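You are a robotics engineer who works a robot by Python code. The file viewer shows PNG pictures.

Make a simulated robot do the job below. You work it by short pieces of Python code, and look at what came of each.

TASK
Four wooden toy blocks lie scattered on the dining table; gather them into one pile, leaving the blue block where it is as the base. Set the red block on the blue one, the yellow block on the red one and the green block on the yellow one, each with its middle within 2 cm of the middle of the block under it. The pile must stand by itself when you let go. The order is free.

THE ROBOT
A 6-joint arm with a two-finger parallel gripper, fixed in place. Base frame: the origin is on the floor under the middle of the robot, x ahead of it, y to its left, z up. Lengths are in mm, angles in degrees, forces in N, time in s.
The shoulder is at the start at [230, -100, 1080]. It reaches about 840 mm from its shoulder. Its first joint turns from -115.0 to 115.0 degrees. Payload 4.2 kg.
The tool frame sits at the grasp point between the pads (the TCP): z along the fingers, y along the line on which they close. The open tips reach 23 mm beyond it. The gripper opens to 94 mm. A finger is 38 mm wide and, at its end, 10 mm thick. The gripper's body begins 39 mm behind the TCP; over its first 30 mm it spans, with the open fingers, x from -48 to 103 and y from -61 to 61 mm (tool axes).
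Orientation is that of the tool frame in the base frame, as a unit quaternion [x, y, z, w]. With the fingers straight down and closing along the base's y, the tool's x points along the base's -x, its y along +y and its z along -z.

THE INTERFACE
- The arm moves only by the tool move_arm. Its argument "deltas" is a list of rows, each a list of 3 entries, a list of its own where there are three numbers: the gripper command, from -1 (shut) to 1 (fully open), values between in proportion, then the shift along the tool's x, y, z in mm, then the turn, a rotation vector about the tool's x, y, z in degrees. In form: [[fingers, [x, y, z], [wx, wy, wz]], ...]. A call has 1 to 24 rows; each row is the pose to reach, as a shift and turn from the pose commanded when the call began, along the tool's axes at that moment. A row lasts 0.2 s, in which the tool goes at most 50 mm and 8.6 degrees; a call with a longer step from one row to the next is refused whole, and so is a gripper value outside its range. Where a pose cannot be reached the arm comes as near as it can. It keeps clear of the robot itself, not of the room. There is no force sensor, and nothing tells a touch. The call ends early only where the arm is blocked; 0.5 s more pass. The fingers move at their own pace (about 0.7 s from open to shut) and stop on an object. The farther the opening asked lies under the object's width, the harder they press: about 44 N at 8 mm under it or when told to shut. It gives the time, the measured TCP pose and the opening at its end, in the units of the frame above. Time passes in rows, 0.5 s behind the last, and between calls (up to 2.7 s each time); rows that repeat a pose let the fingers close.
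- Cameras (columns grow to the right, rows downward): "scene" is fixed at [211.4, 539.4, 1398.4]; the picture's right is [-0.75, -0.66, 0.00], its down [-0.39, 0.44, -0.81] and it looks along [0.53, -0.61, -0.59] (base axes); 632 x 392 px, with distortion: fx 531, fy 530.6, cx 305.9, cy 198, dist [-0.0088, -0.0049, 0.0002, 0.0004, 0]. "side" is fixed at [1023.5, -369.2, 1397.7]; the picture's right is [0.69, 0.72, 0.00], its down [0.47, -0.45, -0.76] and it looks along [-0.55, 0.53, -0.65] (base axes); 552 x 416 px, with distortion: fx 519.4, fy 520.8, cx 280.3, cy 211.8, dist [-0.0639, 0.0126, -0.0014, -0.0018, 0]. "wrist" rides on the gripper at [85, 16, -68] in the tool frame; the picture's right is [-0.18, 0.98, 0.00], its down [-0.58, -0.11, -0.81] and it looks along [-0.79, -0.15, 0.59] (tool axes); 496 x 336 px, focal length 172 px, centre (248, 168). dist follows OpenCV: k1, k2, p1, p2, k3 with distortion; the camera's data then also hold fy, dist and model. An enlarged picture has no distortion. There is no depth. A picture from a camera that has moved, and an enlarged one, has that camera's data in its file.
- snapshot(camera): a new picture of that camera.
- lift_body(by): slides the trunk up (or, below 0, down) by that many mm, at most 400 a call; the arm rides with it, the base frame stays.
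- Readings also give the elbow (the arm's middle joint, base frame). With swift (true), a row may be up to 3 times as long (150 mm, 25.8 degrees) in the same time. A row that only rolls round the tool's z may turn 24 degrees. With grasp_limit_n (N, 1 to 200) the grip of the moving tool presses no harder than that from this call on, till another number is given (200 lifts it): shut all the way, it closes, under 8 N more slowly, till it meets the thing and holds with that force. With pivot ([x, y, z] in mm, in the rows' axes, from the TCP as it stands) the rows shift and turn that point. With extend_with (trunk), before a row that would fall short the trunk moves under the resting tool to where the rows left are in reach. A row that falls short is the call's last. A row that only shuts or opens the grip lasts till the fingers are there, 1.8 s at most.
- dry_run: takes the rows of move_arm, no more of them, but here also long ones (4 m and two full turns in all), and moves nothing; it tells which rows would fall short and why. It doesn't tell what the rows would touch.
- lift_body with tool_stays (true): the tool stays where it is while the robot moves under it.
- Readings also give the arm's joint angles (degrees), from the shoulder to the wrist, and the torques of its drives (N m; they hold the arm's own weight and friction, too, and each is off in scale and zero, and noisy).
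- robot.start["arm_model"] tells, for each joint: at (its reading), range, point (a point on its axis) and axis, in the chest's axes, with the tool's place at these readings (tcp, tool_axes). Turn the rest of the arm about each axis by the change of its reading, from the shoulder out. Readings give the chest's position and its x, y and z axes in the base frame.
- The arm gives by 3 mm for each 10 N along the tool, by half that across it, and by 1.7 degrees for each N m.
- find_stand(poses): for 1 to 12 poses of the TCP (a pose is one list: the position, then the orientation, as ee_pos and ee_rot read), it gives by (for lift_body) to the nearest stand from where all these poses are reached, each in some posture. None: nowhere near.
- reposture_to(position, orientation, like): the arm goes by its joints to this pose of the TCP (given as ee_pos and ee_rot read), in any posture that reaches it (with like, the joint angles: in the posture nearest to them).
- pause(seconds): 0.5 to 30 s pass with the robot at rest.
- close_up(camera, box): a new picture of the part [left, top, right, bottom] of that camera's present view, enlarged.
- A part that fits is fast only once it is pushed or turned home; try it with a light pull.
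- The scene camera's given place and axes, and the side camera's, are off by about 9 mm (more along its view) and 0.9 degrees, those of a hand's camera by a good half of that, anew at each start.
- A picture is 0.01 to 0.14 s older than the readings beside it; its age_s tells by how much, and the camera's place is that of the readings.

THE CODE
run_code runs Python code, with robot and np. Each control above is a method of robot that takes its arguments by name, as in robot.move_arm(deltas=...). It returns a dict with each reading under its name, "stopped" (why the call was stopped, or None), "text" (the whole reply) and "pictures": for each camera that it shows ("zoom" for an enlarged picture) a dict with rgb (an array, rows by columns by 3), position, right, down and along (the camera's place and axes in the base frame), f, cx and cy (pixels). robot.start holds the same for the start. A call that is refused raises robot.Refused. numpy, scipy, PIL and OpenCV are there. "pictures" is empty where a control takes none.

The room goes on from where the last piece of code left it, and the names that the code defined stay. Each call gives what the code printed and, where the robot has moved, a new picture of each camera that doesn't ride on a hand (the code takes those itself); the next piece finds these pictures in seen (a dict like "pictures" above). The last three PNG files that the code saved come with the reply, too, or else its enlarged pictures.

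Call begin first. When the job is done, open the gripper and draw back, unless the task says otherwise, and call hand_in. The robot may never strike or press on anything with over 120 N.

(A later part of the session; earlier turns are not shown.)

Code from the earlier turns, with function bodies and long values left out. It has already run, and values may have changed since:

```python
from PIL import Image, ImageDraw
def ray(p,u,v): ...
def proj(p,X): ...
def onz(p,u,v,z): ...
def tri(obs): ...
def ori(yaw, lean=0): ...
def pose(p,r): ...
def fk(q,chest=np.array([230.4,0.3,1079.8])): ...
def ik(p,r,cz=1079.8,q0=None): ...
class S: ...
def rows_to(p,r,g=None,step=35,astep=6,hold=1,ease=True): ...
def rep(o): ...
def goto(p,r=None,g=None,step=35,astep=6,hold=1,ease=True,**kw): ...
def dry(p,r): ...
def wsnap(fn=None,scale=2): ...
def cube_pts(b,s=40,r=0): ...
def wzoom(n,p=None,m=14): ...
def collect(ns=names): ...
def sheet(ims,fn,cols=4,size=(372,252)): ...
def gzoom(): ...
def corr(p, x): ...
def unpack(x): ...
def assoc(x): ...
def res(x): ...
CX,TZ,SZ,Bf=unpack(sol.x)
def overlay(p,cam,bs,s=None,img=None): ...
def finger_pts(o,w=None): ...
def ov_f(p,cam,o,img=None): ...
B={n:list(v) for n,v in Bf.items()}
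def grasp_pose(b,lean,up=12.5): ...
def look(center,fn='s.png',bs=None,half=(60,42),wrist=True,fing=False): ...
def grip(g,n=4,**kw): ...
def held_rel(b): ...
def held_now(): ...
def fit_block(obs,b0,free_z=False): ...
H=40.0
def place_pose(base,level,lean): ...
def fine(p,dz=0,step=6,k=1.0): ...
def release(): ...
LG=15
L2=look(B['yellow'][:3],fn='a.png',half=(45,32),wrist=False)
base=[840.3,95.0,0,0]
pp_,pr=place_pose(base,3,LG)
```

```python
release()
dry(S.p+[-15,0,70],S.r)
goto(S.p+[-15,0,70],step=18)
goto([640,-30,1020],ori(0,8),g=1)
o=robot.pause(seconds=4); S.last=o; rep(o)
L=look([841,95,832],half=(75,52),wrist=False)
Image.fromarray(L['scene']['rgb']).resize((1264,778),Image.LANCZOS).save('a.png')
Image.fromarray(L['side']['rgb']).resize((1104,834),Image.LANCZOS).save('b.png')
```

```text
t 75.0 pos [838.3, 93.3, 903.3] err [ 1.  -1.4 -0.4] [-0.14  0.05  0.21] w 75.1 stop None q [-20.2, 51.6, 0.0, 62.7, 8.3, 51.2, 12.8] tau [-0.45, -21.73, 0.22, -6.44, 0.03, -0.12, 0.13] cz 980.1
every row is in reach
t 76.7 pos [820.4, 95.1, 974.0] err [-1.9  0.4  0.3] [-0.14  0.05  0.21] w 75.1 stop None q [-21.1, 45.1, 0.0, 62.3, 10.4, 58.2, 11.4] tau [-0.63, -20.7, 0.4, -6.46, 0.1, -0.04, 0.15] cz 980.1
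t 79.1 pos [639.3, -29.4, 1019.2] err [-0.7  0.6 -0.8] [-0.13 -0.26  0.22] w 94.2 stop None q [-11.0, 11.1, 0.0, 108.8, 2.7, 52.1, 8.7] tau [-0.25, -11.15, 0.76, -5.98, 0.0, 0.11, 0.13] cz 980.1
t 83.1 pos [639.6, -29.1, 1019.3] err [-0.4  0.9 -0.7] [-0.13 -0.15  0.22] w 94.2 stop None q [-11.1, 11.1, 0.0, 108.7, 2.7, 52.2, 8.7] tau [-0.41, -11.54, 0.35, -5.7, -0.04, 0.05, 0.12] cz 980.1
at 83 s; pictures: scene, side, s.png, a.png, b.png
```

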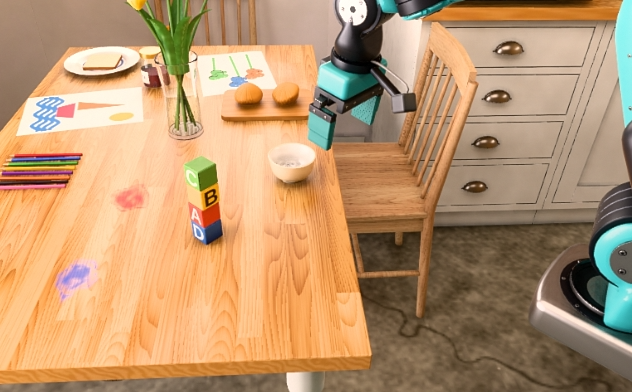

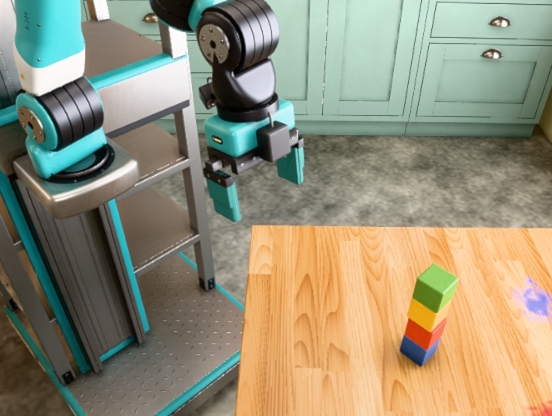

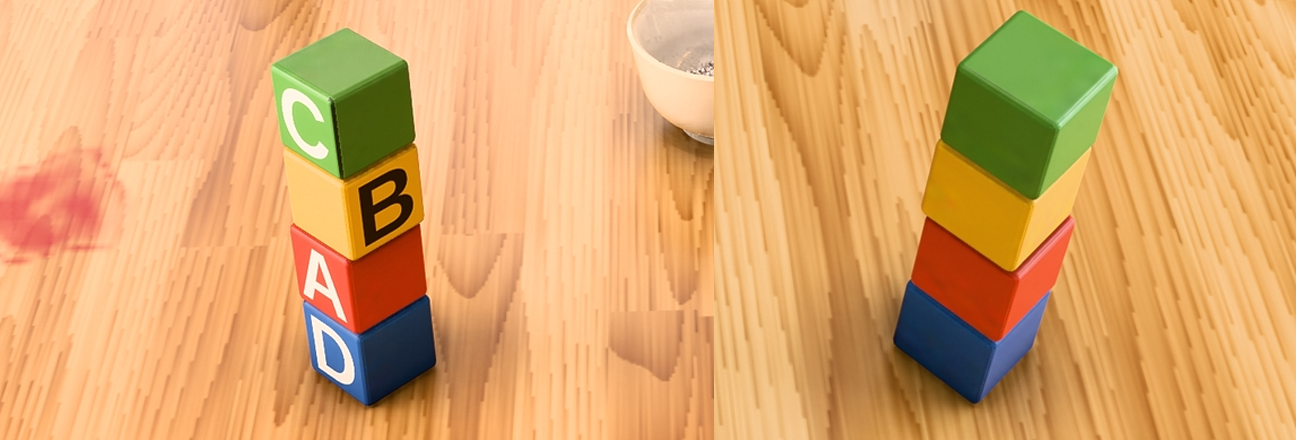

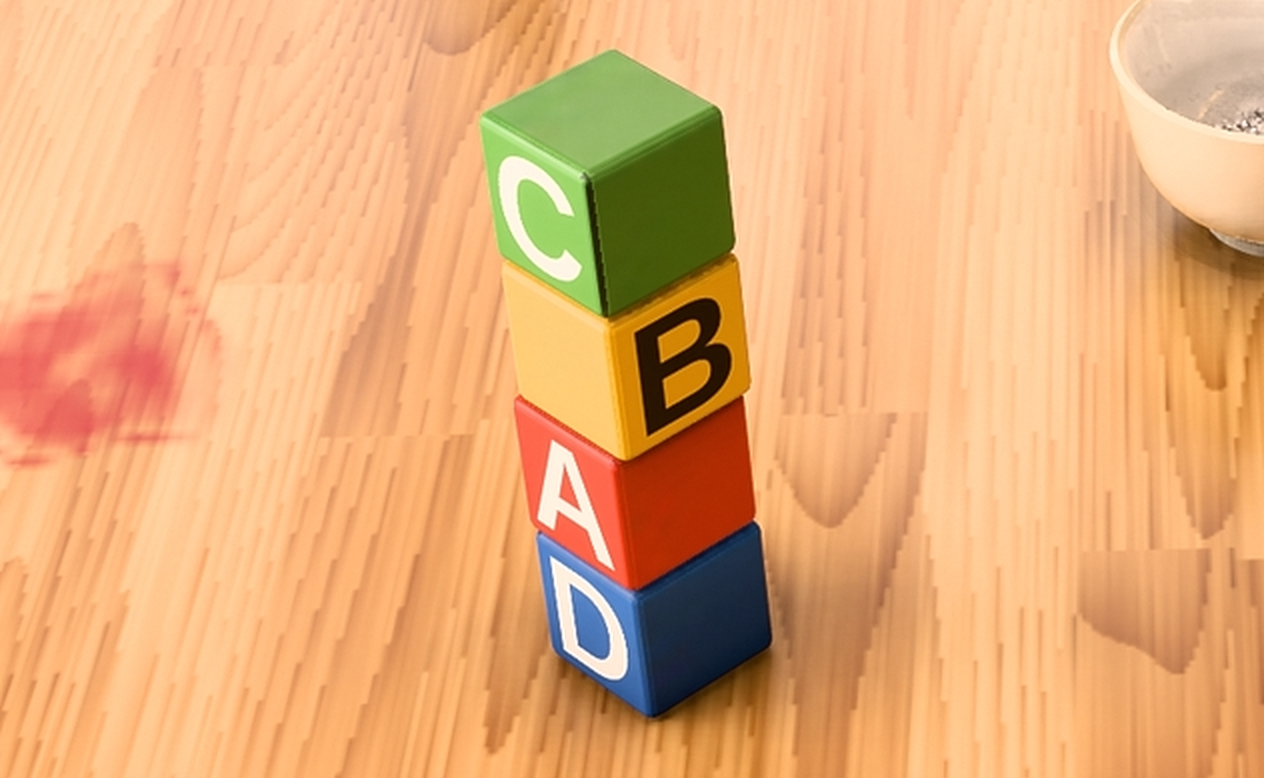

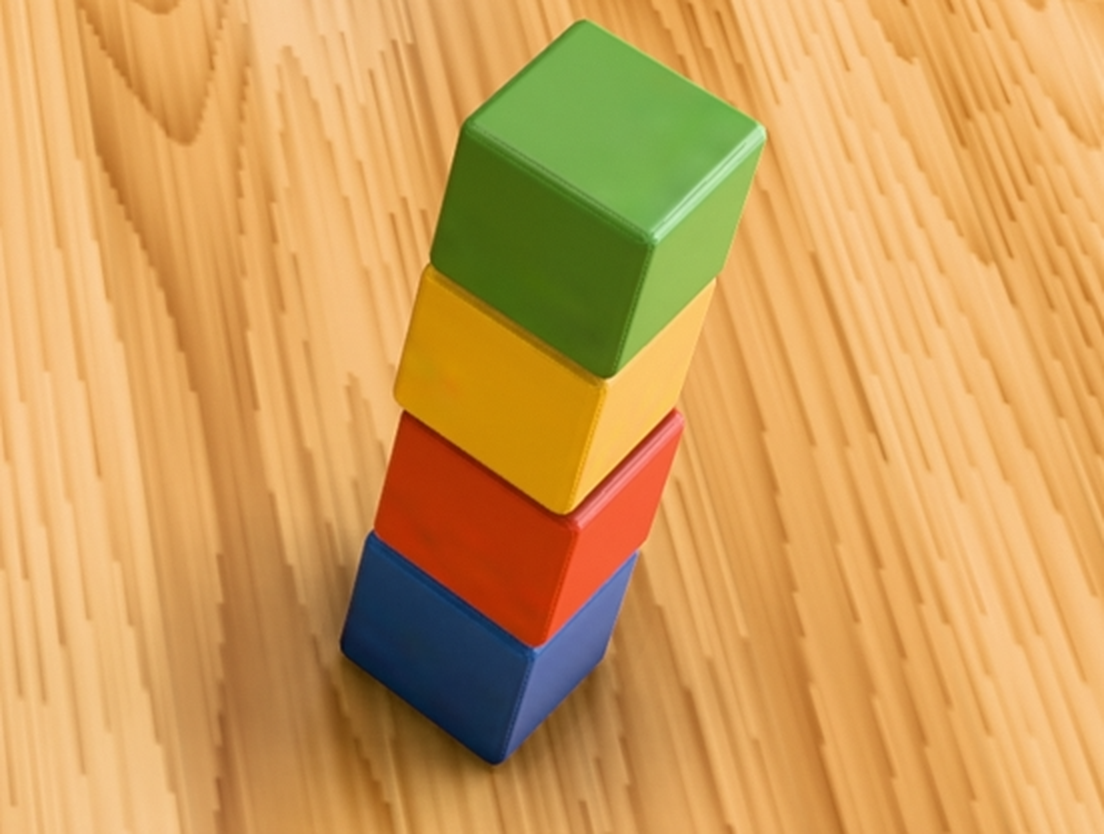

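```python
cs={'green':([(499,256),(609,320),(737,251)],[(428,260),(608,382),(719,273)]),
'yellow':([(518,393),(626,464),(751,386)],[(392,400),(566,517),(678,404)]),
'red':([(532,525),(635,593),(756,517)],[(372,530),(540,650),(645,543)]),
'blue':([(553,649),(652,719),(773,644)],[(338,650),(497,768),(605,655)])}
prev=None
for i,n in enumerate(['blue','red','yellow','green']):
    zb=Bf['blue'][2]+H*i-SZ/2; cc=[]
    for cam,uv in zip(('scene','side'),cs[n]):
        q=corr(L[cam],CX[cam]); P=[onz(q,u/2,v/2,zb) for u,v in uv]; cc.append((P[0]+P[2])/2)
    c=np.mean(cc,0)[:2]
    print(n,np.round(cc,1)[:,:2].tolist(),'offset',np.round(np.linalg.norm(c-(prev if prev is not None else np.array(Bf['blue'][:2]))),1)); prev=c
```

```text
blue [[842.2, 94.9], [841.2, 95.7]] offset 0.3
red [[842.2, 95.6], [842.0, 95.3]] offset 0.4
yellow [[840.3, 94.9], [839.7, 95.0]] offset 2.2
green [[838.6, 95.8], [839.8, 94.2]] offset 0.8
at 83 s; pictures: none, as the robot has not moved
```

Request:
hand_in()

```text
Handed in.
```

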